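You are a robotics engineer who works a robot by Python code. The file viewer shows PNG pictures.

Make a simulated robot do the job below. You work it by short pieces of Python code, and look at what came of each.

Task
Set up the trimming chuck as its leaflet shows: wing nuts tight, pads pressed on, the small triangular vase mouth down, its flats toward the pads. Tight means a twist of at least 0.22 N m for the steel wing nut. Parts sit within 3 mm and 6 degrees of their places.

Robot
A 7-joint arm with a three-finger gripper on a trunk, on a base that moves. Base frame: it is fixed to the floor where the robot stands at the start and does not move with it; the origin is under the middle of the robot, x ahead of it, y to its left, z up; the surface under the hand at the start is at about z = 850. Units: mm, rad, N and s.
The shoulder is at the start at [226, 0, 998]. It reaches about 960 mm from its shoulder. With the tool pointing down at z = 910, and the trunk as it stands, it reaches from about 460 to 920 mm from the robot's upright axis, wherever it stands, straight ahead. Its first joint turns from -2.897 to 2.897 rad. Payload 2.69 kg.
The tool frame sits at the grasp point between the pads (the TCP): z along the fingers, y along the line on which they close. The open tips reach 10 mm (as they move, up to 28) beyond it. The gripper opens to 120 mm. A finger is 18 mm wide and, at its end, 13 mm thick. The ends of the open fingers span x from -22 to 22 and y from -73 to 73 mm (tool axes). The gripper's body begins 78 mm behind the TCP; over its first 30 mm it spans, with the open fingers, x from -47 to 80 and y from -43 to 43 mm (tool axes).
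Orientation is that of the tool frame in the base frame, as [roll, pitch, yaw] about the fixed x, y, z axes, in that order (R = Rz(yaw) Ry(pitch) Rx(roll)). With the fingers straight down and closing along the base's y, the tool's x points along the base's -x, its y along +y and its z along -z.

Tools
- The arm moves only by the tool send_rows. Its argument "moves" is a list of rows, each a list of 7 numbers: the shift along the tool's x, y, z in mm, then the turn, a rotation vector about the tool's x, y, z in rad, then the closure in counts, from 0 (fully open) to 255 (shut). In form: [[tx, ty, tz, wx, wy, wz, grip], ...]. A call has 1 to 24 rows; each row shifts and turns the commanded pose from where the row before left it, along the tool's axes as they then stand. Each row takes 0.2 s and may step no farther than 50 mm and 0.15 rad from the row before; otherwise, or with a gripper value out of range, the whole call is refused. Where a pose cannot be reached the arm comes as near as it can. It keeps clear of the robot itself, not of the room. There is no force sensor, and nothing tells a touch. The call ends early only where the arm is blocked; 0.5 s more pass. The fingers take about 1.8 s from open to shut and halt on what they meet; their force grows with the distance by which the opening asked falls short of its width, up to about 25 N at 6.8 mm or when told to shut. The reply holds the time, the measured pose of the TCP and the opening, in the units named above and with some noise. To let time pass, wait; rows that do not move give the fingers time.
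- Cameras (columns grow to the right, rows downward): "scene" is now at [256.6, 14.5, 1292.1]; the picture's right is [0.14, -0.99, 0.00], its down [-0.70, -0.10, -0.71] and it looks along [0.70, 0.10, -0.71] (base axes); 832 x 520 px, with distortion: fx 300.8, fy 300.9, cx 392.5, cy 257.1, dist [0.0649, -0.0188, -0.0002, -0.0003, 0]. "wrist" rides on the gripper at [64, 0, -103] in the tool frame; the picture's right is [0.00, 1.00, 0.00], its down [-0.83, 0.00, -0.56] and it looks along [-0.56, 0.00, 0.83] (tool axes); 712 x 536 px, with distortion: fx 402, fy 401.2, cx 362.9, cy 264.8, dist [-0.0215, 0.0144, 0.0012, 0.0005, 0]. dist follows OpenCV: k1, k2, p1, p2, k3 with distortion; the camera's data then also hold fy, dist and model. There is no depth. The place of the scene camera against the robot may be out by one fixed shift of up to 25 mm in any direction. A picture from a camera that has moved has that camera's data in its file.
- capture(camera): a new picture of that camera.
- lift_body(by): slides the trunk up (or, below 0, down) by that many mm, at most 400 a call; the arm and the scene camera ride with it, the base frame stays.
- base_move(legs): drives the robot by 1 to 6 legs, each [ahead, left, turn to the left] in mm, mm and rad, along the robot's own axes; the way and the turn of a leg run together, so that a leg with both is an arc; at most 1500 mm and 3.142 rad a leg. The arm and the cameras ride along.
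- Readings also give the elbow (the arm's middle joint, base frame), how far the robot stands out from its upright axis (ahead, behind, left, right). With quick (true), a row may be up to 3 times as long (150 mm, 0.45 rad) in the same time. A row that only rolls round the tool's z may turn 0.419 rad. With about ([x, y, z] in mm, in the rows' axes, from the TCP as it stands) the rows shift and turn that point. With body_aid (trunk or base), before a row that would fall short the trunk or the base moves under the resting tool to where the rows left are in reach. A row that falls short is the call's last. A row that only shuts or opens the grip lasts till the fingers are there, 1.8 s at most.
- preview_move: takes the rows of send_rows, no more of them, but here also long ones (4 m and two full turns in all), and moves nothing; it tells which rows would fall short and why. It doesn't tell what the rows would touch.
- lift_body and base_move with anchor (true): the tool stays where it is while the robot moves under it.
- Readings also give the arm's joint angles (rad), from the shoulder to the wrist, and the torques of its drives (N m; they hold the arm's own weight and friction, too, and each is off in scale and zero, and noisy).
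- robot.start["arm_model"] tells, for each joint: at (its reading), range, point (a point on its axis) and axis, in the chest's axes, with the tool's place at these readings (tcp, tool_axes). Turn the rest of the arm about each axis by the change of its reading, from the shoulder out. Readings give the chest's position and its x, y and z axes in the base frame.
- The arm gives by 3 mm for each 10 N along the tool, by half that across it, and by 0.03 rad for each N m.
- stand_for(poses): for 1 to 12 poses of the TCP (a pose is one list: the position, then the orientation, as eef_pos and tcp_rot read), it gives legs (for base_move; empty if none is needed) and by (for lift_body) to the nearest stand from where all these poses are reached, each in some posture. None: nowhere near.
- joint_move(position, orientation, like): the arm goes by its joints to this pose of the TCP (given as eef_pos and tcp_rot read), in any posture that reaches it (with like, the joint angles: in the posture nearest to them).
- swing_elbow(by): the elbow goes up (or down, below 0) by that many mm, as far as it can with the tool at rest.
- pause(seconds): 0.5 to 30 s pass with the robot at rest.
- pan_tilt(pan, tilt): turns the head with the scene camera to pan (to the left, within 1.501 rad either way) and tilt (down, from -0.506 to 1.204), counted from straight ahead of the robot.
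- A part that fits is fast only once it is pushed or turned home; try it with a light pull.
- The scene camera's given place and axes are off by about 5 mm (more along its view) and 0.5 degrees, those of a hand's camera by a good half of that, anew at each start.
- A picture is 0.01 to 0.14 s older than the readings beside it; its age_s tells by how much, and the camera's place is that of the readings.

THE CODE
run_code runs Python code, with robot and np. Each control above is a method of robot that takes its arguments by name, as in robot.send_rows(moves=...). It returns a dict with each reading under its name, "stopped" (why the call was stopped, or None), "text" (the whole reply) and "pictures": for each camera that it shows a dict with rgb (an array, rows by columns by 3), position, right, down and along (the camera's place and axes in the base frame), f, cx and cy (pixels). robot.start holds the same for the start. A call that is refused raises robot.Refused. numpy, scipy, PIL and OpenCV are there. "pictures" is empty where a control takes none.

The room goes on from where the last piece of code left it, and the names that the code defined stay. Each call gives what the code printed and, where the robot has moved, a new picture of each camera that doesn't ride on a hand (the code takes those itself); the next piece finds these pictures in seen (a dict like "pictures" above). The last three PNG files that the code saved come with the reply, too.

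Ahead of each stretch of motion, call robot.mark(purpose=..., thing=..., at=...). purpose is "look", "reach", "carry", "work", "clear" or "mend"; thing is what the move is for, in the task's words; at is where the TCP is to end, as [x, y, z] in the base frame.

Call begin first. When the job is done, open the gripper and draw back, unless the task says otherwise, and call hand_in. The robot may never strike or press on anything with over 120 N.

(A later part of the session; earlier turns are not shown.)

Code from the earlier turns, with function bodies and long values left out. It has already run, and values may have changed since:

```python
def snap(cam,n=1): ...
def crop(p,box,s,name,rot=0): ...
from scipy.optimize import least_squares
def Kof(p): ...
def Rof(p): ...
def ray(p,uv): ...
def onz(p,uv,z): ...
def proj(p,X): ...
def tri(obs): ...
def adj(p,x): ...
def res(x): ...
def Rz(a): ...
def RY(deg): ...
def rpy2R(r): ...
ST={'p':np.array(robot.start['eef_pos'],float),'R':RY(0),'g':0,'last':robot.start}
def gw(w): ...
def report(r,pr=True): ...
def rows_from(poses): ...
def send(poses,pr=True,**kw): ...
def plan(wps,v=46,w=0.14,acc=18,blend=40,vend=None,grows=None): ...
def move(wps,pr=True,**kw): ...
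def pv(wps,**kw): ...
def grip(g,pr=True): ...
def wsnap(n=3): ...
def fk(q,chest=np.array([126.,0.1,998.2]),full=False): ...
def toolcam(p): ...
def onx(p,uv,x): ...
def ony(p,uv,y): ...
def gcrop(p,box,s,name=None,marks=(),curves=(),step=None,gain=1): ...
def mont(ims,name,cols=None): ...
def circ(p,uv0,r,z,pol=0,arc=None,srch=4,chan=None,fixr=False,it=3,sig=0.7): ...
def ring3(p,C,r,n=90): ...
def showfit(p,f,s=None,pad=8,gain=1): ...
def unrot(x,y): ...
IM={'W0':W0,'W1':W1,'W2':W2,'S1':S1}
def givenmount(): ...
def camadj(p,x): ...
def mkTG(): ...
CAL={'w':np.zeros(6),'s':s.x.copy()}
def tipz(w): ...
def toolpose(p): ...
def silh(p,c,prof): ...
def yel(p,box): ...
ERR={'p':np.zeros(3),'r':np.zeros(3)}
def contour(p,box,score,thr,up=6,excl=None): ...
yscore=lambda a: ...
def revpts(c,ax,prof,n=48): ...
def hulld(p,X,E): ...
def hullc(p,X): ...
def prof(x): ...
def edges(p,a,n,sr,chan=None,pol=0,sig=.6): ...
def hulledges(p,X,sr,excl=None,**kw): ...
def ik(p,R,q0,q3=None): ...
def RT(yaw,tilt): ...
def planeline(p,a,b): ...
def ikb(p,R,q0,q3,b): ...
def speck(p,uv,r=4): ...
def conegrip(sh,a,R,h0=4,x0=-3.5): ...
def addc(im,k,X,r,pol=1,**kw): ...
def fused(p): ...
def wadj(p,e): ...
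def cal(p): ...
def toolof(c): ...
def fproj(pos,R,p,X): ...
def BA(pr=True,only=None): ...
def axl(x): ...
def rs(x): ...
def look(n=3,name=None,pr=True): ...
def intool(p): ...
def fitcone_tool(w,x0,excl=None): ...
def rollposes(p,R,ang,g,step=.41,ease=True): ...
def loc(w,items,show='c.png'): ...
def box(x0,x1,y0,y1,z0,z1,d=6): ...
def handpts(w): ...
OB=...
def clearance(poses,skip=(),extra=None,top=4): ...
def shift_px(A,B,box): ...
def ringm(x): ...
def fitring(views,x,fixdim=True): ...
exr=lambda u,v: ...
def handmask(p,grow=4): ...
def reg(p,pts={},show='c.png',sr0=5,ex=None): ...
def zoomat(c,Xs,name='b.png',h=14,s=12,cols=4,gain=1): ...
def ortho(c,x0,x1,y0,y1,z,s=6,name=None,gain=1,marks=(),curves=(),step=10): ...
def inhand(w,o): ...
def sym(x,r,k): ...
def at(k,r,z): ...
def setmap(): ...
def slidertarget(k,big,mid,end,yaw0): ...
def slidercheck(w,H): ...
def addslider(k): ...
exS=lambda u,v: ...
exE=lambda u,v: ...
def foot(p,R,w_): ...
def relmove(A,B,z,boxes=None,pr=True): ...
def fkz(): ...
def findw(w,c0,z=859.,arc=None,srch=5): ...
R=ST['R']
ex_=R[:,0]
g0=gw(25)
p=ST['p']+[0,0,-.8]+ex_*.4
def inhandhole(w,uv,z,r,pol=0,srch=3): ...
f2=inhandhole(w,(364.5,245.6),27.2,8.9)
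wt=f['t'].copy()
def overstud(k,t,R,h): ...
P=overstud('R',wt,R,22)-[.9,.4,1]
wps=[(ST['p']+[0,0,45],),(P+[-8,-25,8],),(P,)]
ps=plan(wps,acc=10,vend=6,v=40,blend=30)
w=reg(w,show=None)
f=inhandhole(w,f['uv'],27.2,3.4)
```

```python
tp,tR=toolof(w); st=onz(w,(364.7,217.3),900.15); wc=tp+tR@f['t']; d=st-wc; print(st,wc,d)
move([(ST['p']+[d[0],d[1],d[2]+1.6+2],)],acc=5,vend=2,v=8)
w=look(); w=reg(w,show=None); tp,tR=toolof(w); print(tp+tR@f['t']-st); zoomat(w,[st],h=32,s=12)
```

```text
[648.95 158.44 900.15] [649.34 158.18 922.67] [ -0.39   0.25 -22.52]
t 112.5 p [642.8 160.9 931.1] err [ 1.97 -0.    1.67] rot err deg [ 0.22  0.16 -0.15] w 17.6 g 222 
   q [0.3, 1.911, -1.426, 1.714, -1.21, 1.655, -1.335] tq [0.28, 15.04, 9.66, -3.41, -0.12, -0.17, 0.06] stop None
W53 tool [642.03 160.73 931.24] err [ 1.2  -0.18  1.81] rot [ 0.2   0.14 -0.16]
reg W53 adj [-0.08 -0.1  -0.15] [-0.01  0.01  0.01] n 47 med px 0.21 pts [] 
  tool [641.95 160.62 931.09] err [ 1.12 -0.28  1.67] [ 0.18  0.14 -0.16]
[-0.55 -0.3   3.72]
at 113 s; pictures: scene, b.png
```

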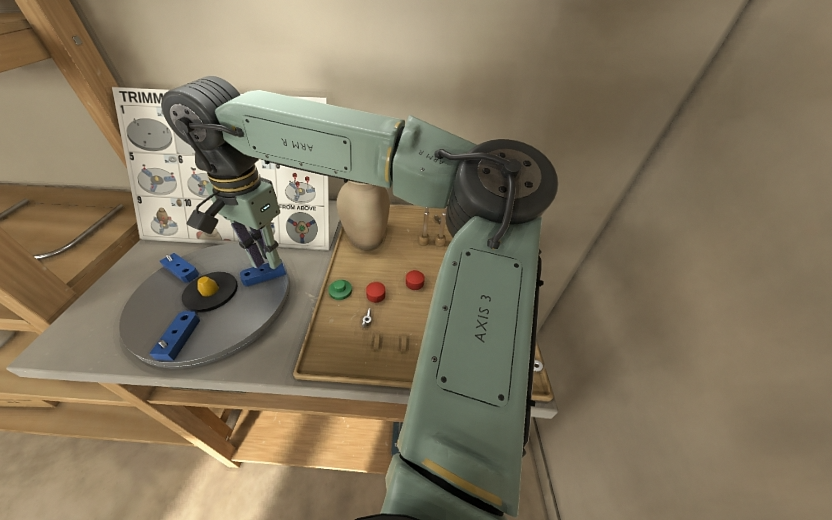

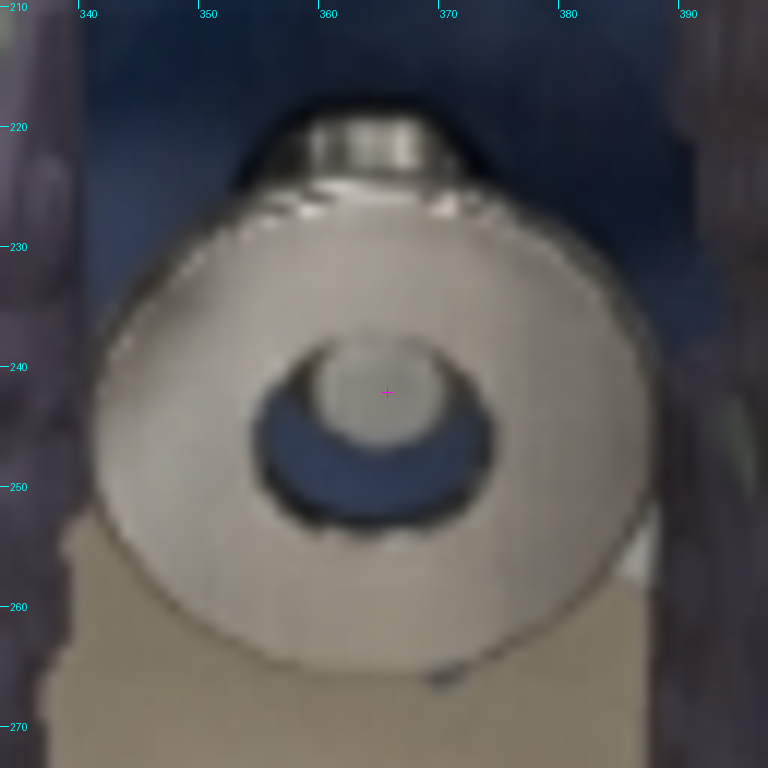

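```python
move([(ST['p']+[.1,.1,-13.2],)],acc=2,vend=2,v=4)
w=look(); a1=gcrop(w,(310,190,420,290),6,gain=1.2)
robot.mark(purpose='clear',thing='washer 1',at=[642,160,950])
grip(gw(25)); w=look(); mont([a1,gcrop(w,(310,190,420,290),6,gain=1.2)],'b.png')
```

```text
t 113.8 p [642.4 161.1 918. ] err [1.47 0.1  1.77] rot err deg [ 0.22  0.16 -0.15] w 17.6 g 222 
   q [0.302, 1.895, -1.443, 1.73, -1.227, 1.635, -1.328] tq [-0.06, 15.35, 9.88, -3.48, -0.06, -0.17, 0.07] stop None
W54 tool [642.56 161.67 918.48] err [1.63 0.67 2.25] rot [ 0.25  0.13 -0.11]
t 114.4 p [642.4 161.1 918. ] err [1.47 0.1  1.77] rot err deg [ 0.22  0.16 -0.15] w 25.1 g 202 
   q [0.302, 1.895, -1.443, 1.73, -1.227, 1.635, -1.328] tq [-0.2, 15.43, 10.07, -3.89, -0.02, -0.09, 0.02] stop None
W55 tool [642.56 161.68 918.48] err [1.63 0.67 2.25] rot [ 0.25  0.13 -0.11]
at 114 s; pictures: scene, b.png
```

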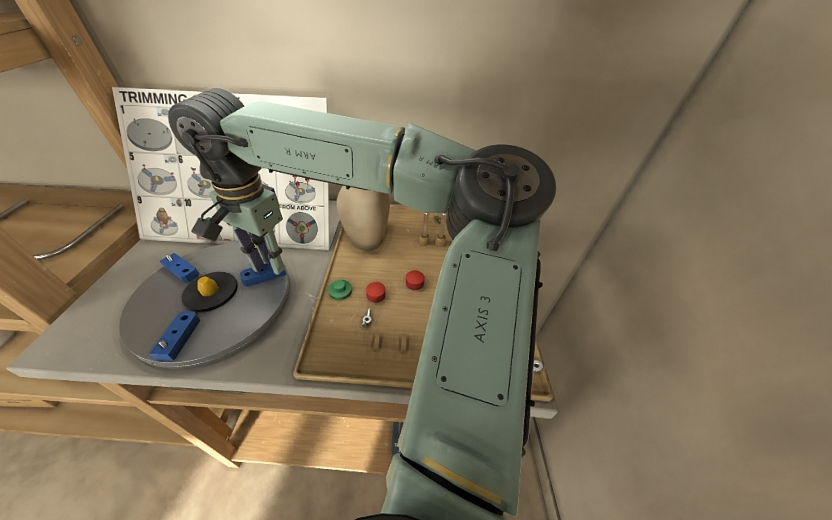

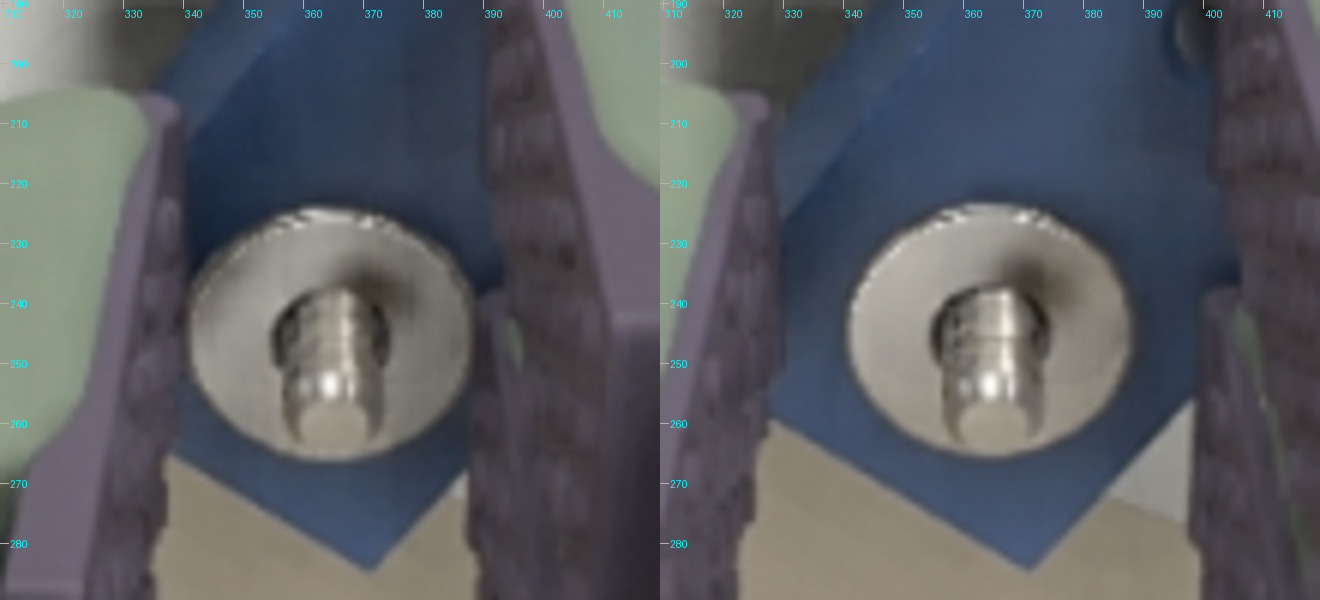

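```python
OB['studR']=(648.6,158.5,9,900.2)
def washm(x): return revpts(x[:3],[x[3],x[4],1],[(0,8.95),(-1.6,8.95)],n=48)
views=[cal(IM[k]) for k in('W31','W21','W20','W41','W43','W49')]
x=np.array([527.5,-305,862.5,0,.45]); ims=[]
for sr in(3,2,1.5):
    Es=[hulledges(p,washm(x),sr) for p in views]
    s=least_squares(lambda x:np.concatenate([hulld(p,washm(x),E) for p,E in zip(views,Es)]),x,loss='cauchy',f_scale=.7,x_scale=[1,1,1,.05,.05]); x=s.x
print(x,np.degrees(np.arctan(x[3:5])),np.median(abs(s.fun))); WC=x.copy()
for p in views:
    uv=proj(p,x[:3]); ims.append(gcrop(p,(uv[0]-30,uv[1]-30,uv[0]+30,uv[1]+30),6,curves=[hullc(p,washm(x))]))
mont(ims,'a.png',3)
mont([ortho(views[i],490,560,-330,-245,z,6,gain=1.2) for z in(857.5,862.3) for i in(0,3,5)],'b.png',3)
```

```text
[ 527.96 -308.86  862.23   -0.01    0.26] [-0.31 14.4 ] 0.4076875217906206
at 114 s; pictures: a.png, b.png
```

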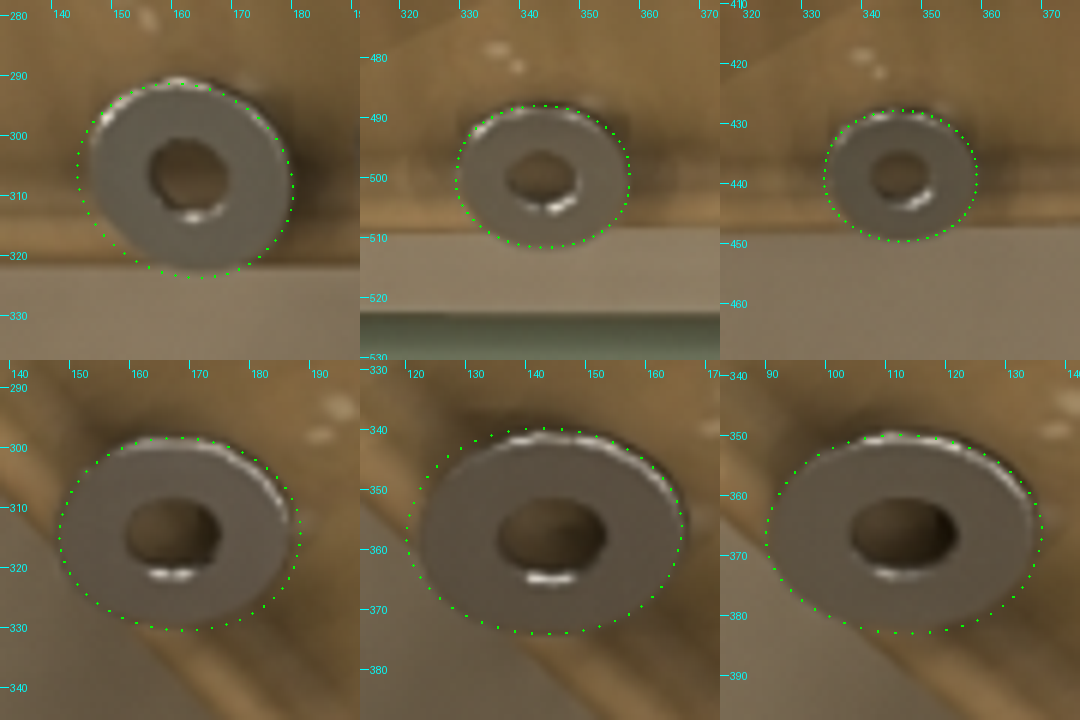

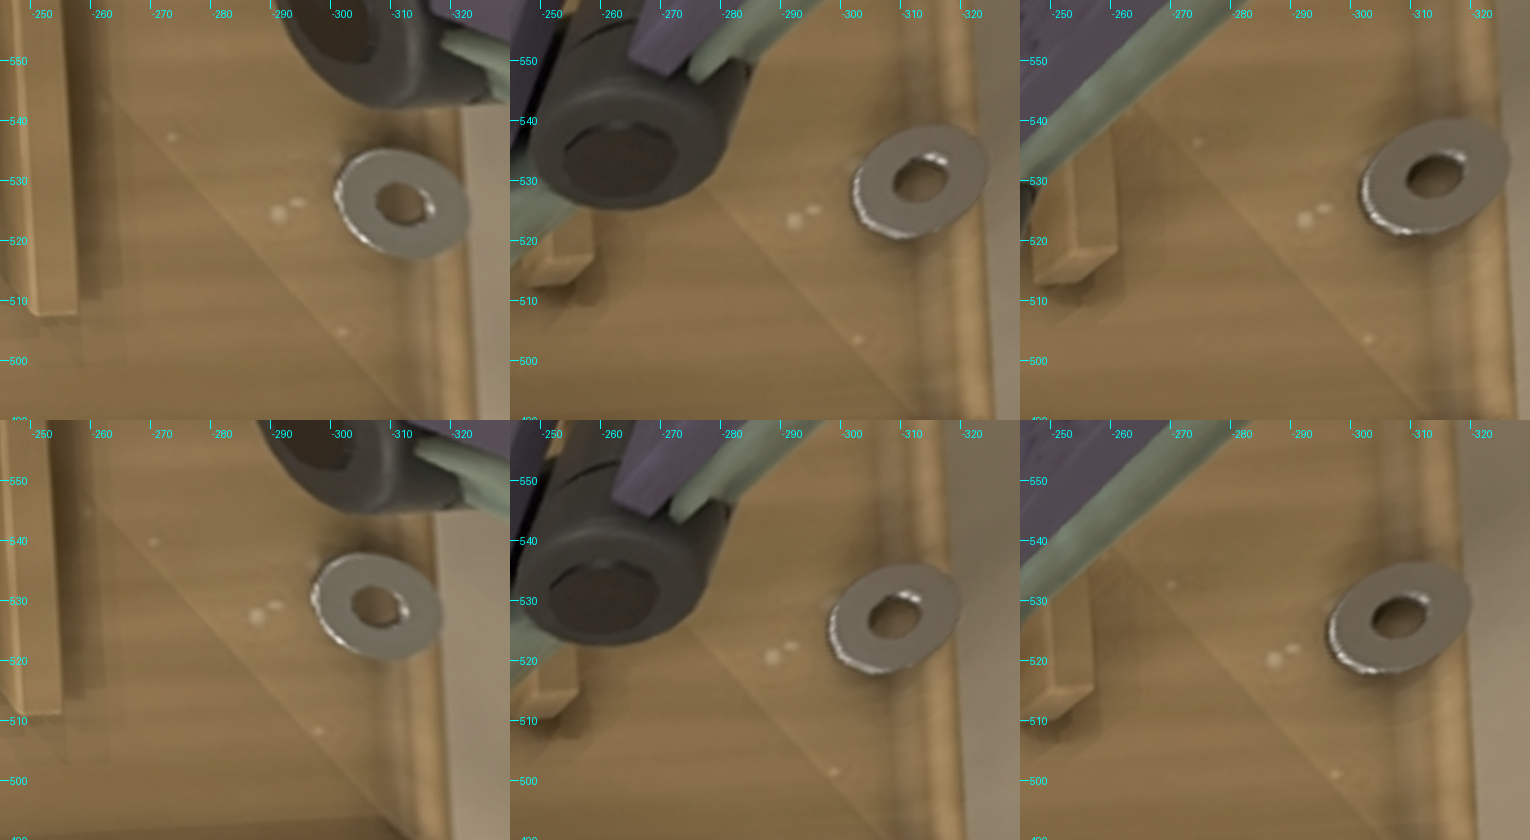

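```python
R=RY(3.3); ey=R[:,1]; ex_=R[:,0]
Pc=np.array([528,-308.5,0])+9*ex_-22*ey; Pc[2]=910
robot.mark(purpose='reach',thing='washer 2',at=[Pc[0],Pc[1],891])
wps=[(ST['p']+[0,0,35],None,gw(25)),(Pc+[4,15,40],R,gw(40)),(Pc-[1,0,0],)]
ps=plan(wps,acc=14,vend=8,blend=30); clearance(ps,skip=('tray',)); pv(wps+[(Pc-[1,0,24],)])
```

```text
clear: [('studR', 3.9), ('slR0', 13.7), ('slR1', 13.7), ('slR2', 13.7)]
15 rows; every row is in reach
at 114 s; pictures: scene
```

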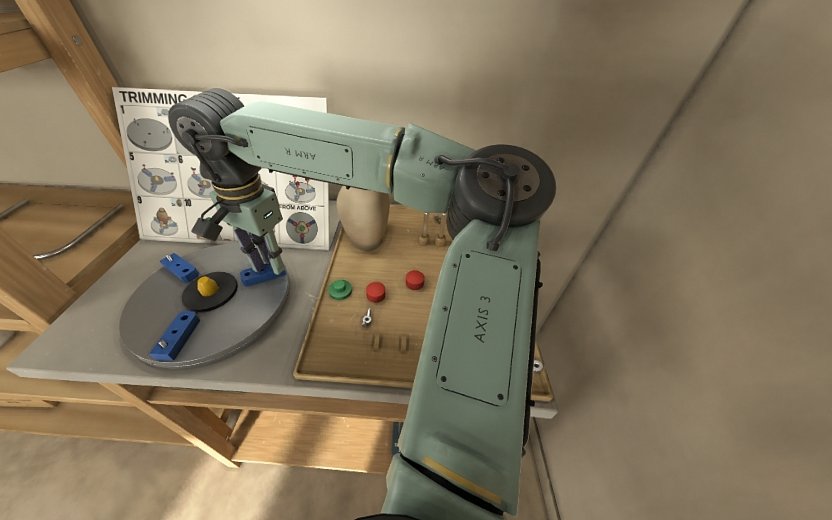

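```python
wps[0]=(ST['p']+[0,0,40],None,gw(25)); ps=plan(wps,acc=12,vend=8,blend=18); send(ps)
w=look(name='a.png'); print(ST['last']['elbow'],fkz()-ST['p'])
ortho(w,495,560,-345,-265,862.3,10,'b.png',curves=foot(toolof(w)[0],R,40),gain=1.2)
```

```text
t 118.2 p [ 519.5 -330.1  911.9] err [0.22 0.88 1.9 ] rot err deg [ 0.14  0.12 -0.11] w 40.0 g 170 
   q [1.759, 1.714, -1.192, 2.22, -1.218, 1.778, -2.67] tq [-0.47, 12.49, 8.78, -3.45, -0.08, -0.09, 0.09] stop None
W56 tool [ 520.04 -330.7   910.99] err [0.76 0.29 0.99] rot [ 0.14  0.11 -0.12]
[202.2, -477.0, 1062.1] [ 2.46 -1.49  0.87]
at 118 s; pictures: scene, a.png, b.png
```

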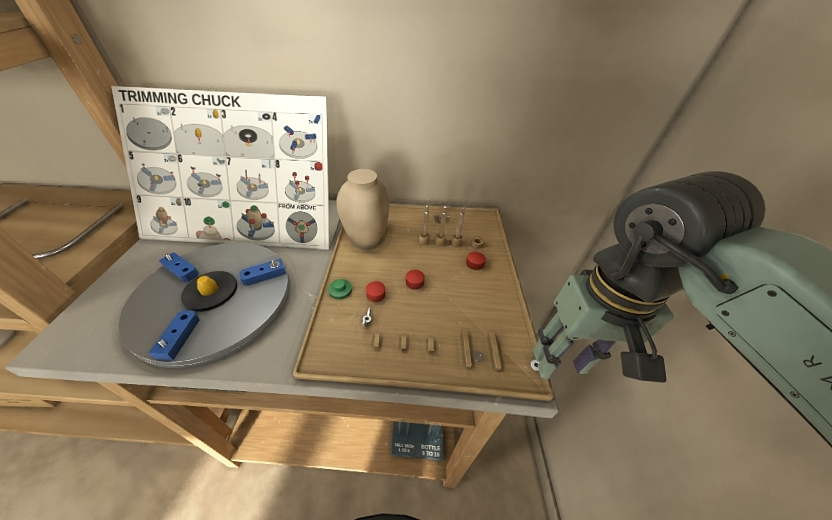

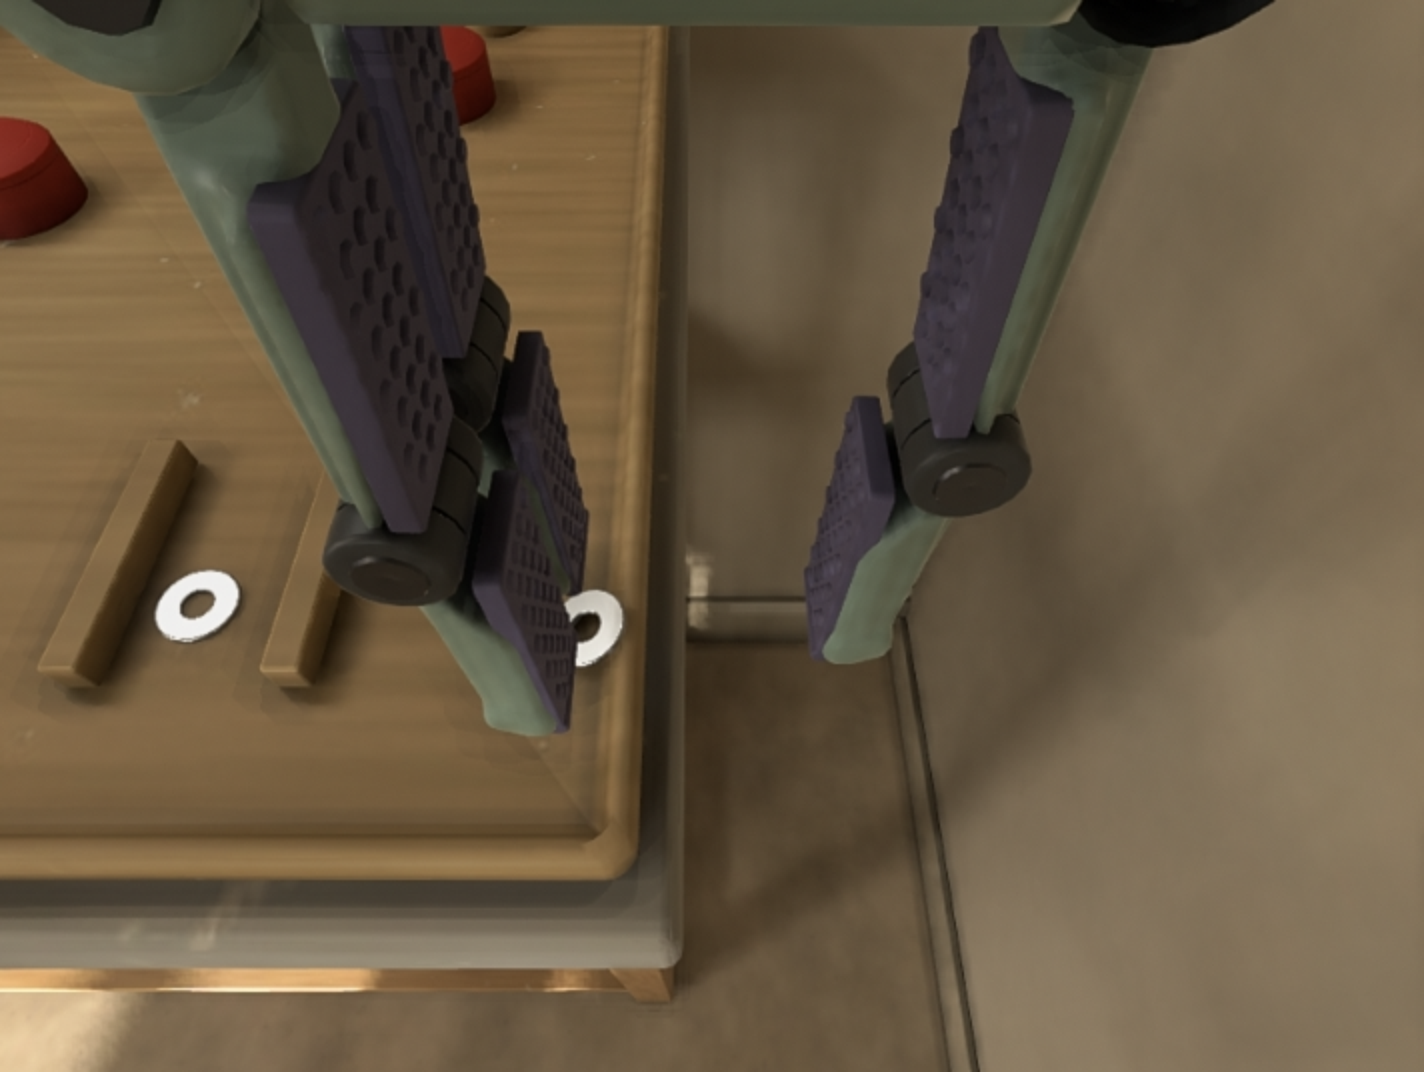

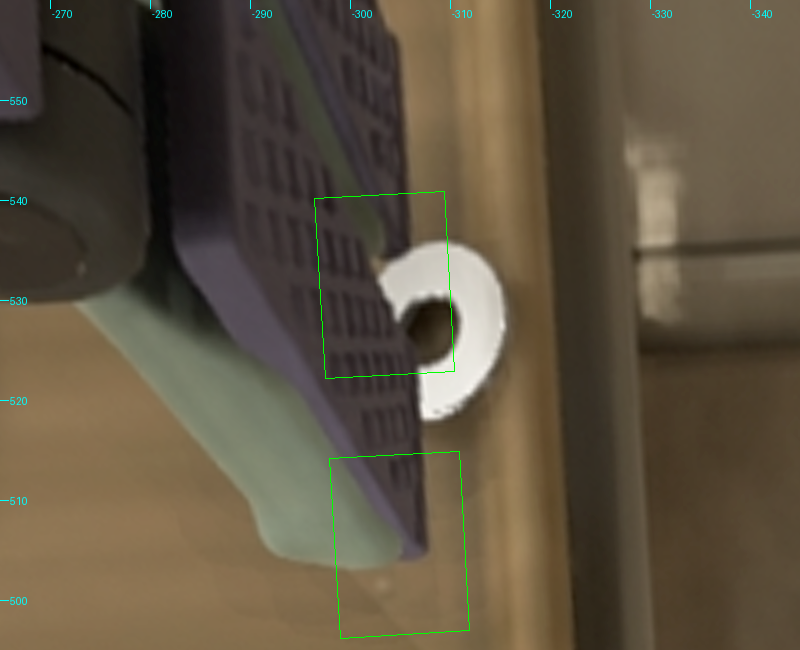

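```python
import inspect, time
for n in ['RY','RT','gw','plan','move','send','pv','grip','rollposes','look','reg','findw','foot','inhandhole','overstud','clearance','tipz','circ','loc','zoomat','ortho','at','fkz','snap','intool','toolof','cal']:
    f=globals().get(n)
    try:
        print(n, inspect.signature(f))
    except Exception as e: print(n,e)
print(ST['p'],ST['g']); print(ST['last'].keys())
print(OB.keys())
w=look('a.png')
print(ERR)
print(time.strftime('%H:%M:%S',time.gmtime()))
```

```text
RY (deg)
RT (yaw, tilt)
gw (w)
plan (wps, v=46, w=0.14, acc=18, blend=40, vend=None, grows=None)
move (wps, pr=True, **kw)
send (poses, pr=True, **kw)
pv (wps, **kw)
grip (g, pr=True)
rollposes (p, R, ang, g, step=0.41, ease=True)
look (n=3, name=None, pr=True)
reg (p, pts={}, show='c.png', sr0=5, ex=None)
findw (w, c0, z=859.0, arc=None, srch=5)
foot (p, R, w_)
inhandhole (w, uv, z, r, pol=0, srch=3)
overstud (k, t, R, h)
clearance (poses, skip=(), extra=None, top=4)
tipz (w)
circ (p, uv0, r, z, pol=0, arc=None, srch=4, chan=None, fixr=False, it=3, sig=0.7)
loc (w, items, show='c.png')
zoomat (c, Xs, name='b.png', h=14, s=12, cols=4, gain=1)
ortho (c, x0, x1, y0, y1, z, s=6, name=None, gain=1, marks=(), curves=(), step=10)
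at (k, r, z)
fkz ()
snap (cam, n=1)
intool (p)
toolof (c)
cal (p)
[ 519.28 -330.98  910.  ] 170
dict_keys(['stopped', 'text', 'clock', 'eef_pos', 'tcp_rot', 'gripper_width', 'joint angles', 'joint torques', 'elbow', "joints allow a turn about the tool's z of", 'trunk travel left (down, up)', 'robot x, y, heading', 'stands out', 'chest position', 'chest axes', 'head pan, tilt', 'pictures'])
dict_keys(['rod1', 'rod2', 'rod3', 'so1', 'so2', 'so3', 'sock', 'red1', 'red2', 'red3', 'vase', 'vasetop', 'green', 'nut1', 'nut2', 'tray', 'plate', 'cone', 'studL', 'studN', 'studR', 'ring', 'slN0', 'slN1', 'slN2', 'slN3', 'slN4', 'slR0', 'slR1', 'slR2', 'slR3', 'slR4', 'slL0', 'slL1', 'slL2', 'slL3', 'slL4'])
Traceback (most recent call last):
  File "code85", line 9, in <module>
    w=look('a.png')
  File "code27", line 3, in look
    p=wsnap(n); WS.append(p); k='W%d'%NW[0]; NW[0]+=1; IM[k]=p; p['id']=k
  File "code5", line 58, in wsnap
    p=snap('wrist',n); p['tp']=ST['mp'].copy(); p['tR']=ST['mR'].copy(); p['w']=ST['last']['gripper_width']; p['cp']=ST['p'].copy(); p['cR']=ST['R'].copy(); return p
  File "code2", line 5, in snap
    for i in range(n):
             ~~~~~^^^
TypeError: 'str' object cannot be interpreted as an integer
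at 118 s; pictures: none, as the robot has not moved
```

```python
w=look(3,'a.png')
print(ERR)
print(ST['last']['text'])
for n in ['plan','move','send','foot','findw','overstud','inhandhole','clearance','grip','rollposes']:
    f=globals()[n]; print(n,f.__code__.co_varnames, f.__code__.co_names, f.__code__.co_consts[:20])
print(OB['rod1'],OB['tray'],OB['nut1'],OB['vase'])
```

```text
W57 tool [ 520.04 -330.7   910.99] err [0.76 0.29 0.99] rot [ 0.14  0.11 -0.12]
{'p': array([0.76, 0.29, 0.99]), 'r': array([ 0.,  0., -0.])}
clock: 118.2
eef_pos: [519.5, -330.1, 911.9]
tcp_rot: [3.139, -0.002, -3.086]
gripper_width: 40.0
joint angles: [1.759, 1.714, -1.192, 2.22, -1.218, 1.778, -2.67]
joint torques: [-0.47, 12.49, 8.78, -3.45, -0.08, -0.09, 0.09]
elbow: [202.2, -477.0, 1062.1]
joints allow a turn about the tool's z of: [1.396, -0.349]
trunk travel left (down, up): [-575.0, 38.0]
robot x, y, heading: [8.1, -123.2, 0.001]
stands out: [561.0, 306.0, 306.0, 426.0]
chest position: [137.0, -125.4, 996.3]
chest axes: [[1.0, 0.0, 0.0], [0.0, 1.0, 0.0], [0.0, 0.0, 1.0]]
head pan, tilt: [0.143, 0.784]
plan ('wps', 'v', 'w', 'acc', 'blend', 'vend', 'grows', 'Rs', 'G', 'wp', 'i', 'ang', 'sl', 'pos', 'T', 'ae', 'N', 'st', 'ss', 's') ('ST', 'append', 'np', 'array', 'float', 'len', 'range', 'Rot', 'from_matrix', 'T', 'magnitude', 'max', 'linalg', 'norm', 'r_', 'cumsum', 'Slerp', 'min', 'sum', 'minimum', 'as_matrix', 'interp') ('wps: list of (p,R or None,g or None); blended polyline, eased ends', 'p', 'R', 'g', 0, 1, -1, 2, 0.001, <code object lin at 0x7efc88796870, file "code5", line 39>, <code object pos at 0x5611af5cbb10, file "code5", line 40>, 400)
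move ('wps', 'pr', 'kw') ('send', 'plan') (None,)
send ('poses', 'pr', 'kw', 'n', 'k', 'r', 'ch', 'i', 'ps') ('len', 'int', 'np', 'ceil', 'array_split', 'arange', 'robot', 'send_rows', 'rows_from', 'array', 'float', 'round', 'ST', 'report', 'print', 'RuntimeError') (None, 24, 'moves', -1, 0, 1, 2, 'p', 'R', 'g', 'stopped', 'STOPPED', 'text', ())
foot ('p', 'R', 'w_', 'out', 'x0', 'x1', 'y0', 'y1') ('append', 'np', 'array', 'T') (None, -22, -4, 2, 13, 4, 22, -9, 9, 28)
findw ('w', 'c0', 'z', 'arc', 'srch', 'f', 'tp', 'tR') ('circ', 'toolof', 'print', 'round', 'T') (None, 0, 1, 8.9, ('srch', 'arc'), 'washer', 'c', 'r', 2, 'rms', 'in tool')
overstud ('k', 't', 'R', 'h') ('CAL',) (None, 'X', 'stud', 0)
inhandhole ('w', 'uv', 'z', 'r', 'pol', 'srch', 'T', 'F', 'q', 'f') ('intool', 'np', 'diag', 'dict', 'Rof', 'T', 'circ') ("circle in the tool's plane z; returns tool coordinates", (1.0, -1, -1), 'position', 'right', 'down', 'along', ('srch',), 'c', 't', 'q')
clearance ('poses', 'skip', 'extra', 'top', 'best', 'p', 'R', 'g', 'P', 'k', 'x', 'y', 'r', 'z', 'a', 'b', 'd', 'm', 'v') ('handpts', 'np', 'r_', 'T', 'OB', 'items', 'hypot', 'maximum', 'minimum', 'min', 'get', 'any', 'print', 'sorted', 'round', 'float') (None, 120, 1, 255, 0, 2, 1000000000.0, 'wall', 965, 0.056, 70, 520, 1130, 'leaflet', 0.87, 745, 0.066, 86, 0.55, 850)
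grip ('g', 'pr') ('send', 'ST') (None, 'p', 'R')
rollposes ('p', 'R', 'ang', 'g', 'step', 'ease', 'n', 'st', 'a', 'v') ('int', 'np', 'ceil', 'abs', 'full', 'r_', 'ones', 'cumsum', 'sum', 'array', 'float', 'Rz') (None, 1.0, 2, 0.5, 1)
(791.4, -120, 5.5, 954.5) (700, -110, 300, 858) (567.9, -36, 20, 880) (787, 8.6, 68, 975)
at 118 s; pictures: a.png
```

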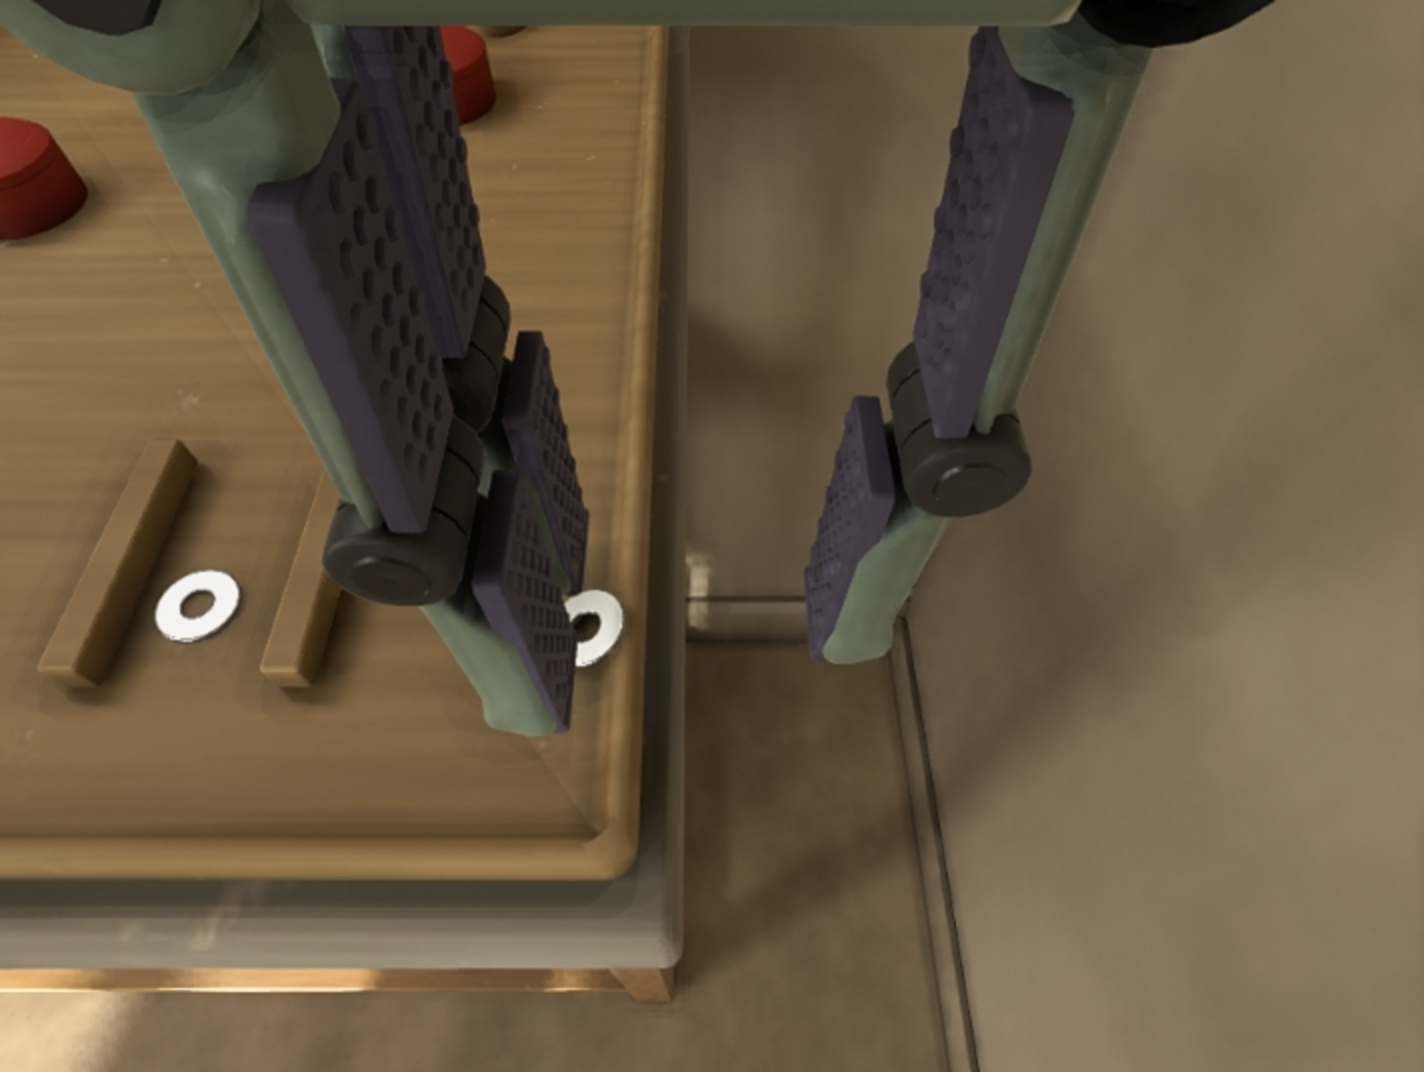

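```python
R=RY(3.3)
robot.mark(purpose='reach',thing='washer 2',at=[519.3,-330.5,890])
move([([519.3,-330.5,889.5],R,None)],v=14)
w=look(3,'a.png')
print(ST['last']['joint torques'], fkz())
```

```text
t 119.1 p [ 519.7 -330.6  889.6] err [ 0.4 -0.1  0.1] rot err deg [ 0.15  0.07 -0.11] w 40.5 g 170 
   q [1.763, 1.686, -1.236, 2.246, -1.264, 1.756, -2.665] tq [0.18, 11.98, 8.75, -3.09, 0.03, 0.01, 0.05] stop None
W58 tool [ 520.32 -330.21  890.57] err [1.02 0.29 1.07] rot [ 0.08  0.09 -0.08]
[0.18, 11.98, 8.75, -3.09, 0.03, 0.01, 0.05] [ 521.64 -331.83  889.98]
at 119 s; pictures: scene, a.png
```

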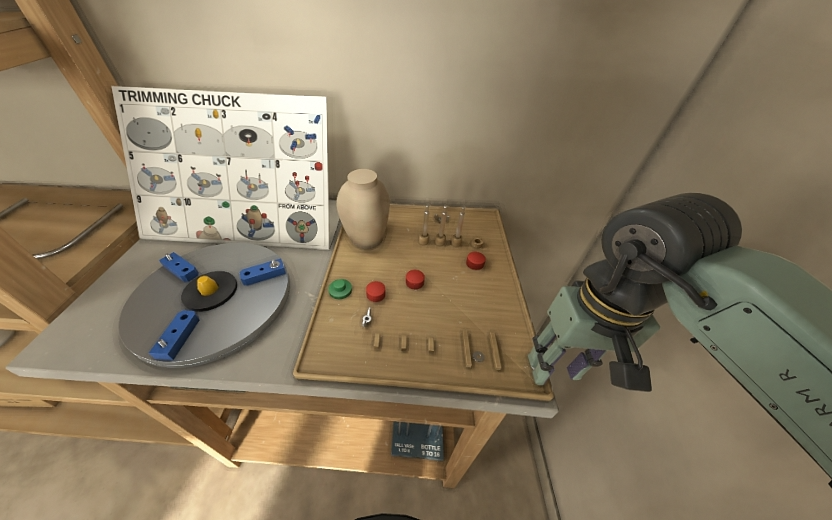

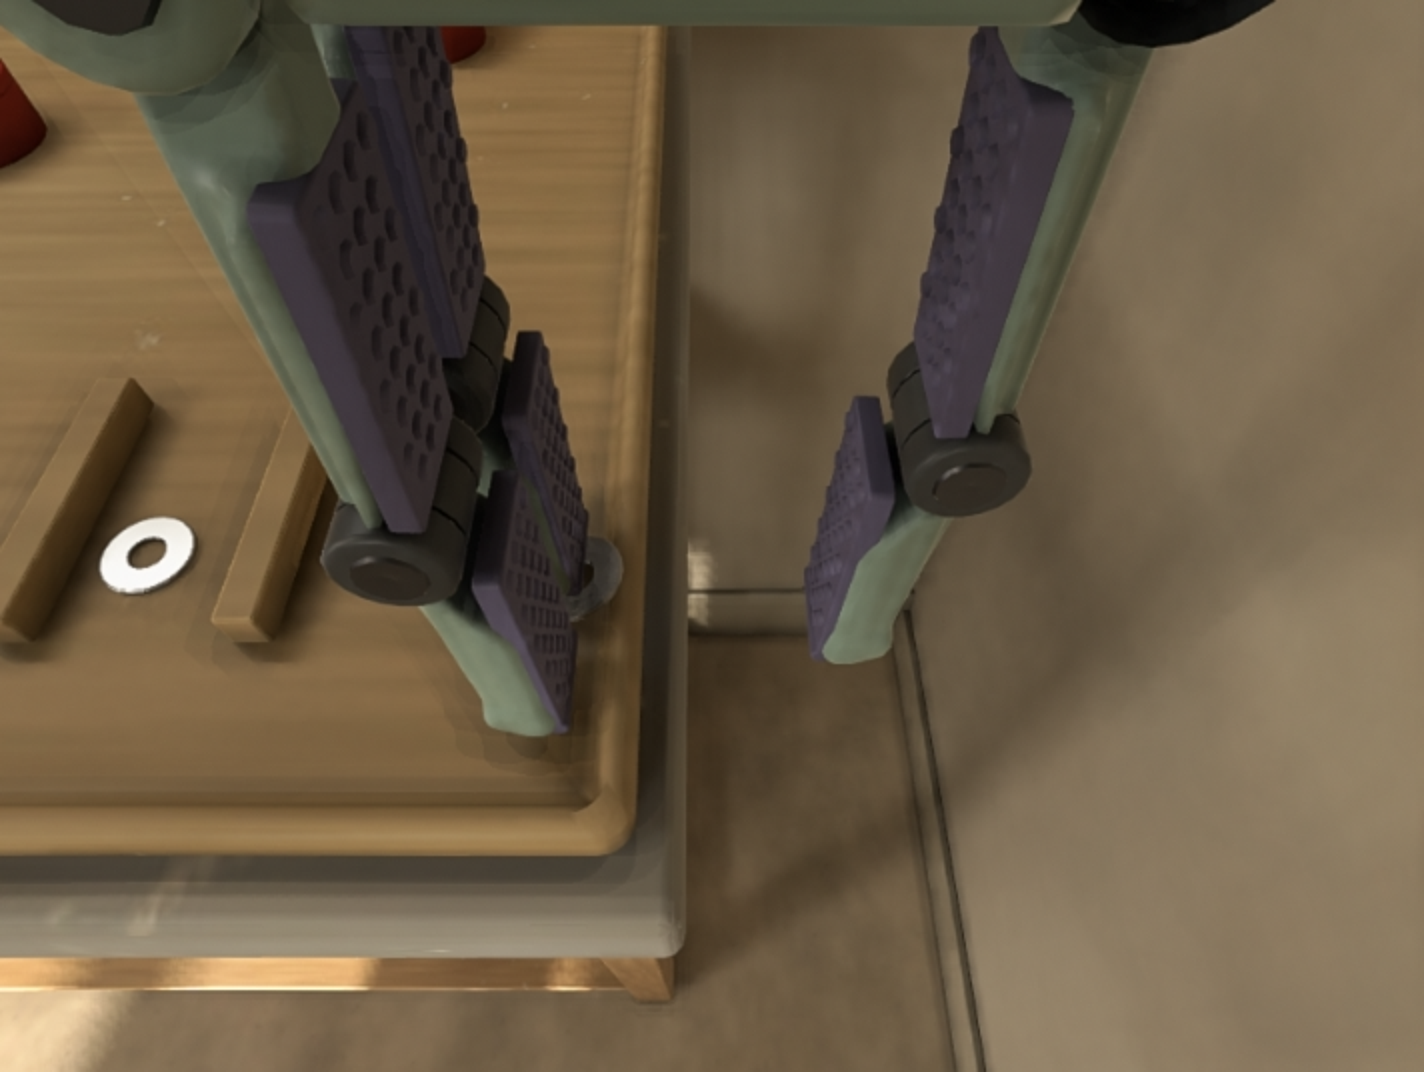

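```python
from PIL import Image
def cropz(c,u0,v0,u1,v1,s=10,gain=1.0):
    a=np.clip(c['rgb'][v0:v1,u0:u1].astype(float)*gain,0,255).astype(np.uint8)
    return np.array(Image.fromarray(a).resize(((u1-u0)*s,(v1-v0)*s),Image.BICUBIC))
import cv2
def drawc(img,c,pts,u0,v0,s,col=(255,0,0)):
    uv=proj(c,np.array(pts))
    for u,v in np.atleast_2d(uv):
        cv2.circle(img,(int((u-u0+.5)*s),int((v-v0+.5)*s)),2,col,-1)
th=np.linspace(0,2*np.pi,40)
tl=np.radians(19)
pts=np.c_[527.5+9*np.cos(th),-307.5+9*np.sin(th)*np.cos(tl),862.3-9*np.sin(th)*np.sin(tl)]
ims=[]
for k in ['W57','W58']:
    im=cropz(IM[k],265,250,335,350,9,1.8); drawc(im,IM[k],pts,265,250,9); ims.append(im)
Image.fromarray(np.hstack(ims)).save('b.png')
tp,tR=toolof(w); print(tp, tipz(40.5))
```

```text
[ 520.32 -330.21  890.57] 27.788450166036398
at 119 s; pictures: b.png
```

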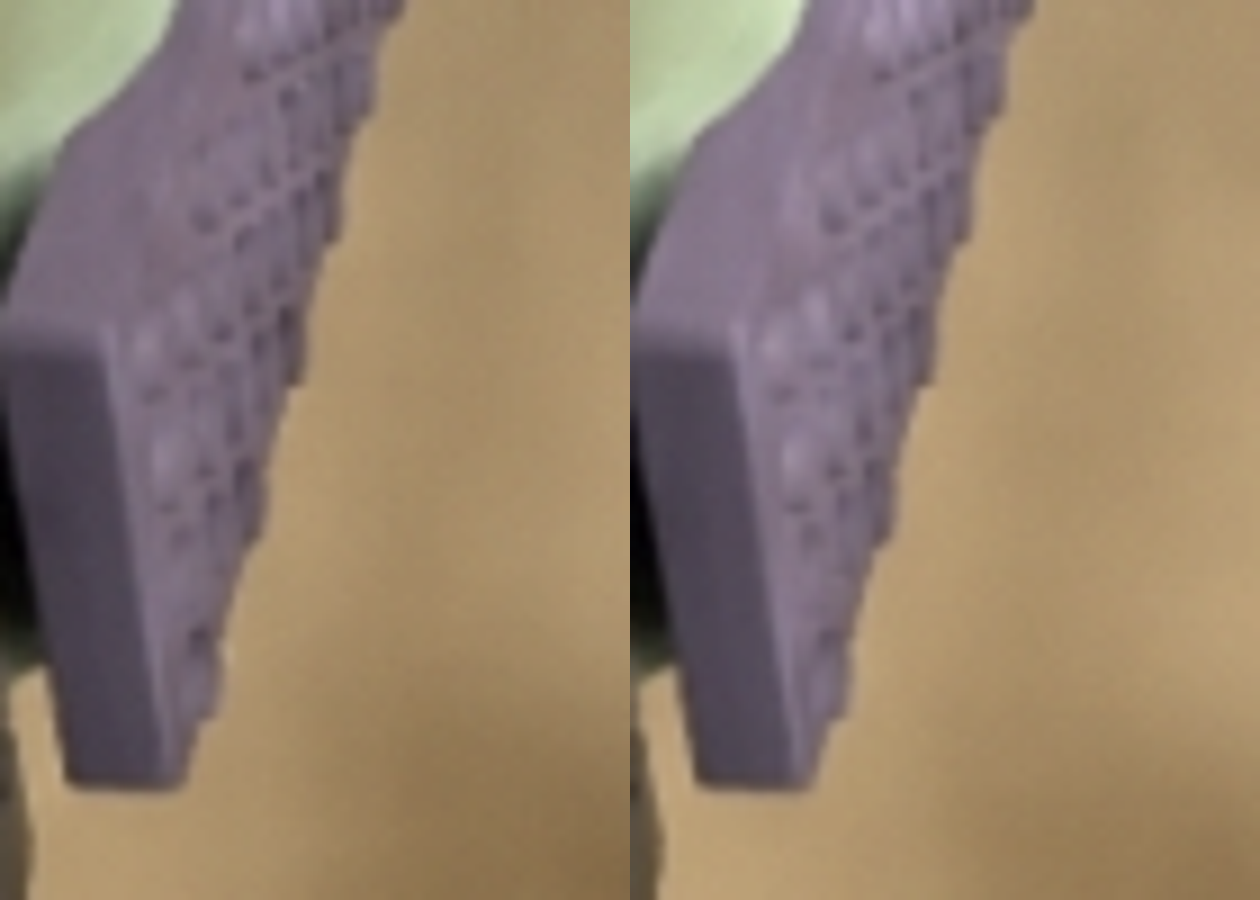

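```python
ims=[]
for k in ['W57','W58']:
    im=cropz(IM[k],385,190,455,290,9,1.8); drawc(im,IM[k],pts,385,190,9); ims.append(im[::-1,::-1])
Image.fromarray(np.hstack(ims)).save('b.png')
```

```text
at 119 s; pictures: b.png
```

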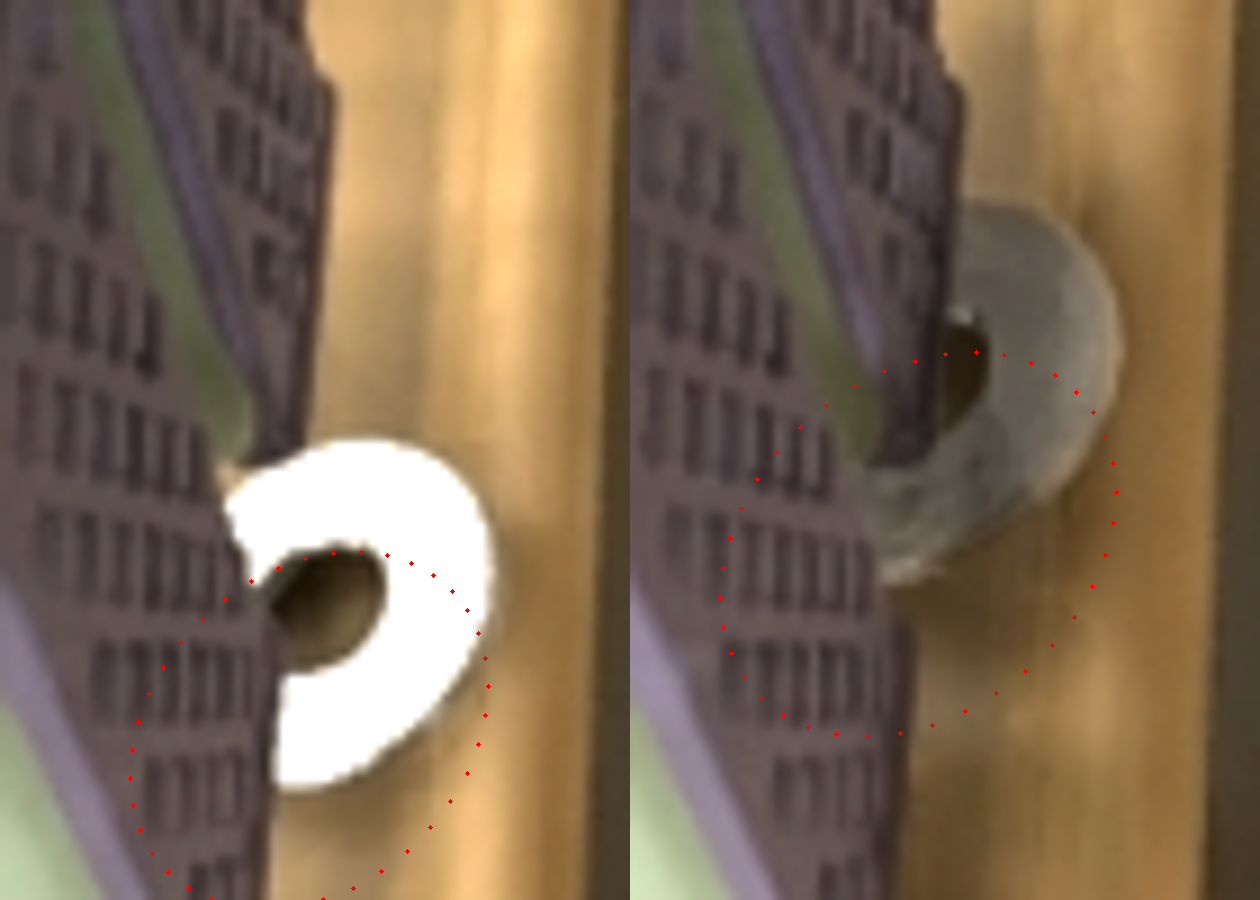

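```python
ims=[]
for k in ['W57','W58']:
    c=cal(IM[k]); im=cropz(c,385,190,455,290,9,1.8); drawc(im,c,pts,385,190,9); ims.append(im[::-1,::-1])
Image.fromarray(np.hstack(ims)).save('b.png')
```

```text
at 119 s; pictures: b.png
```

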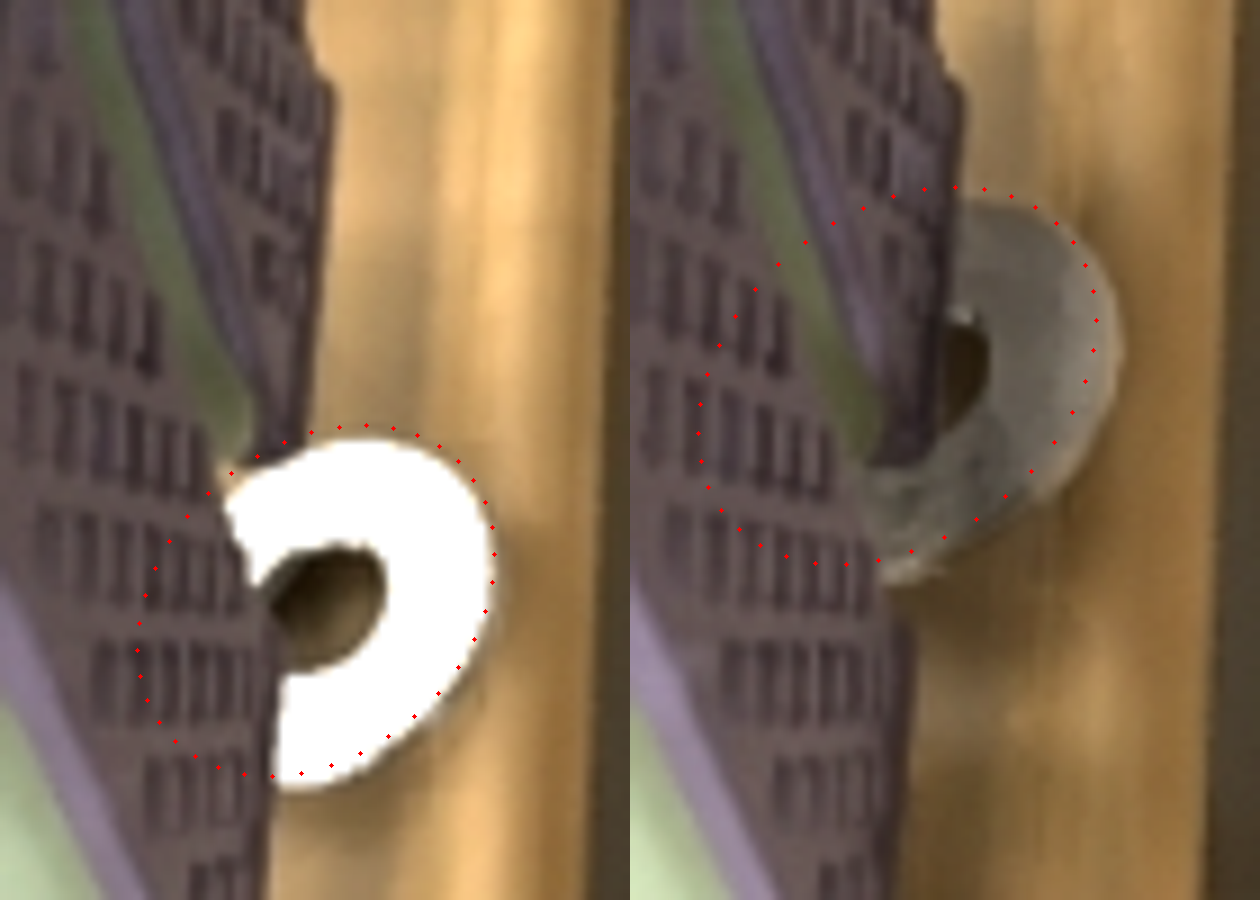

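```python
ims=[]
for k in ['W57','W58']:
    c=cal(IM[k]); ortho(c,490,560,-335,-285,862.5,s=12,name='t.png',gain=1.6,step=5); ims.append(np.array(Image.open('t.png')))
Image.fromarray(np.hstack(ims)).save('b.png')
import os; os.remove('t.png')
```

```text
at 119 s; pictures: b.png
```

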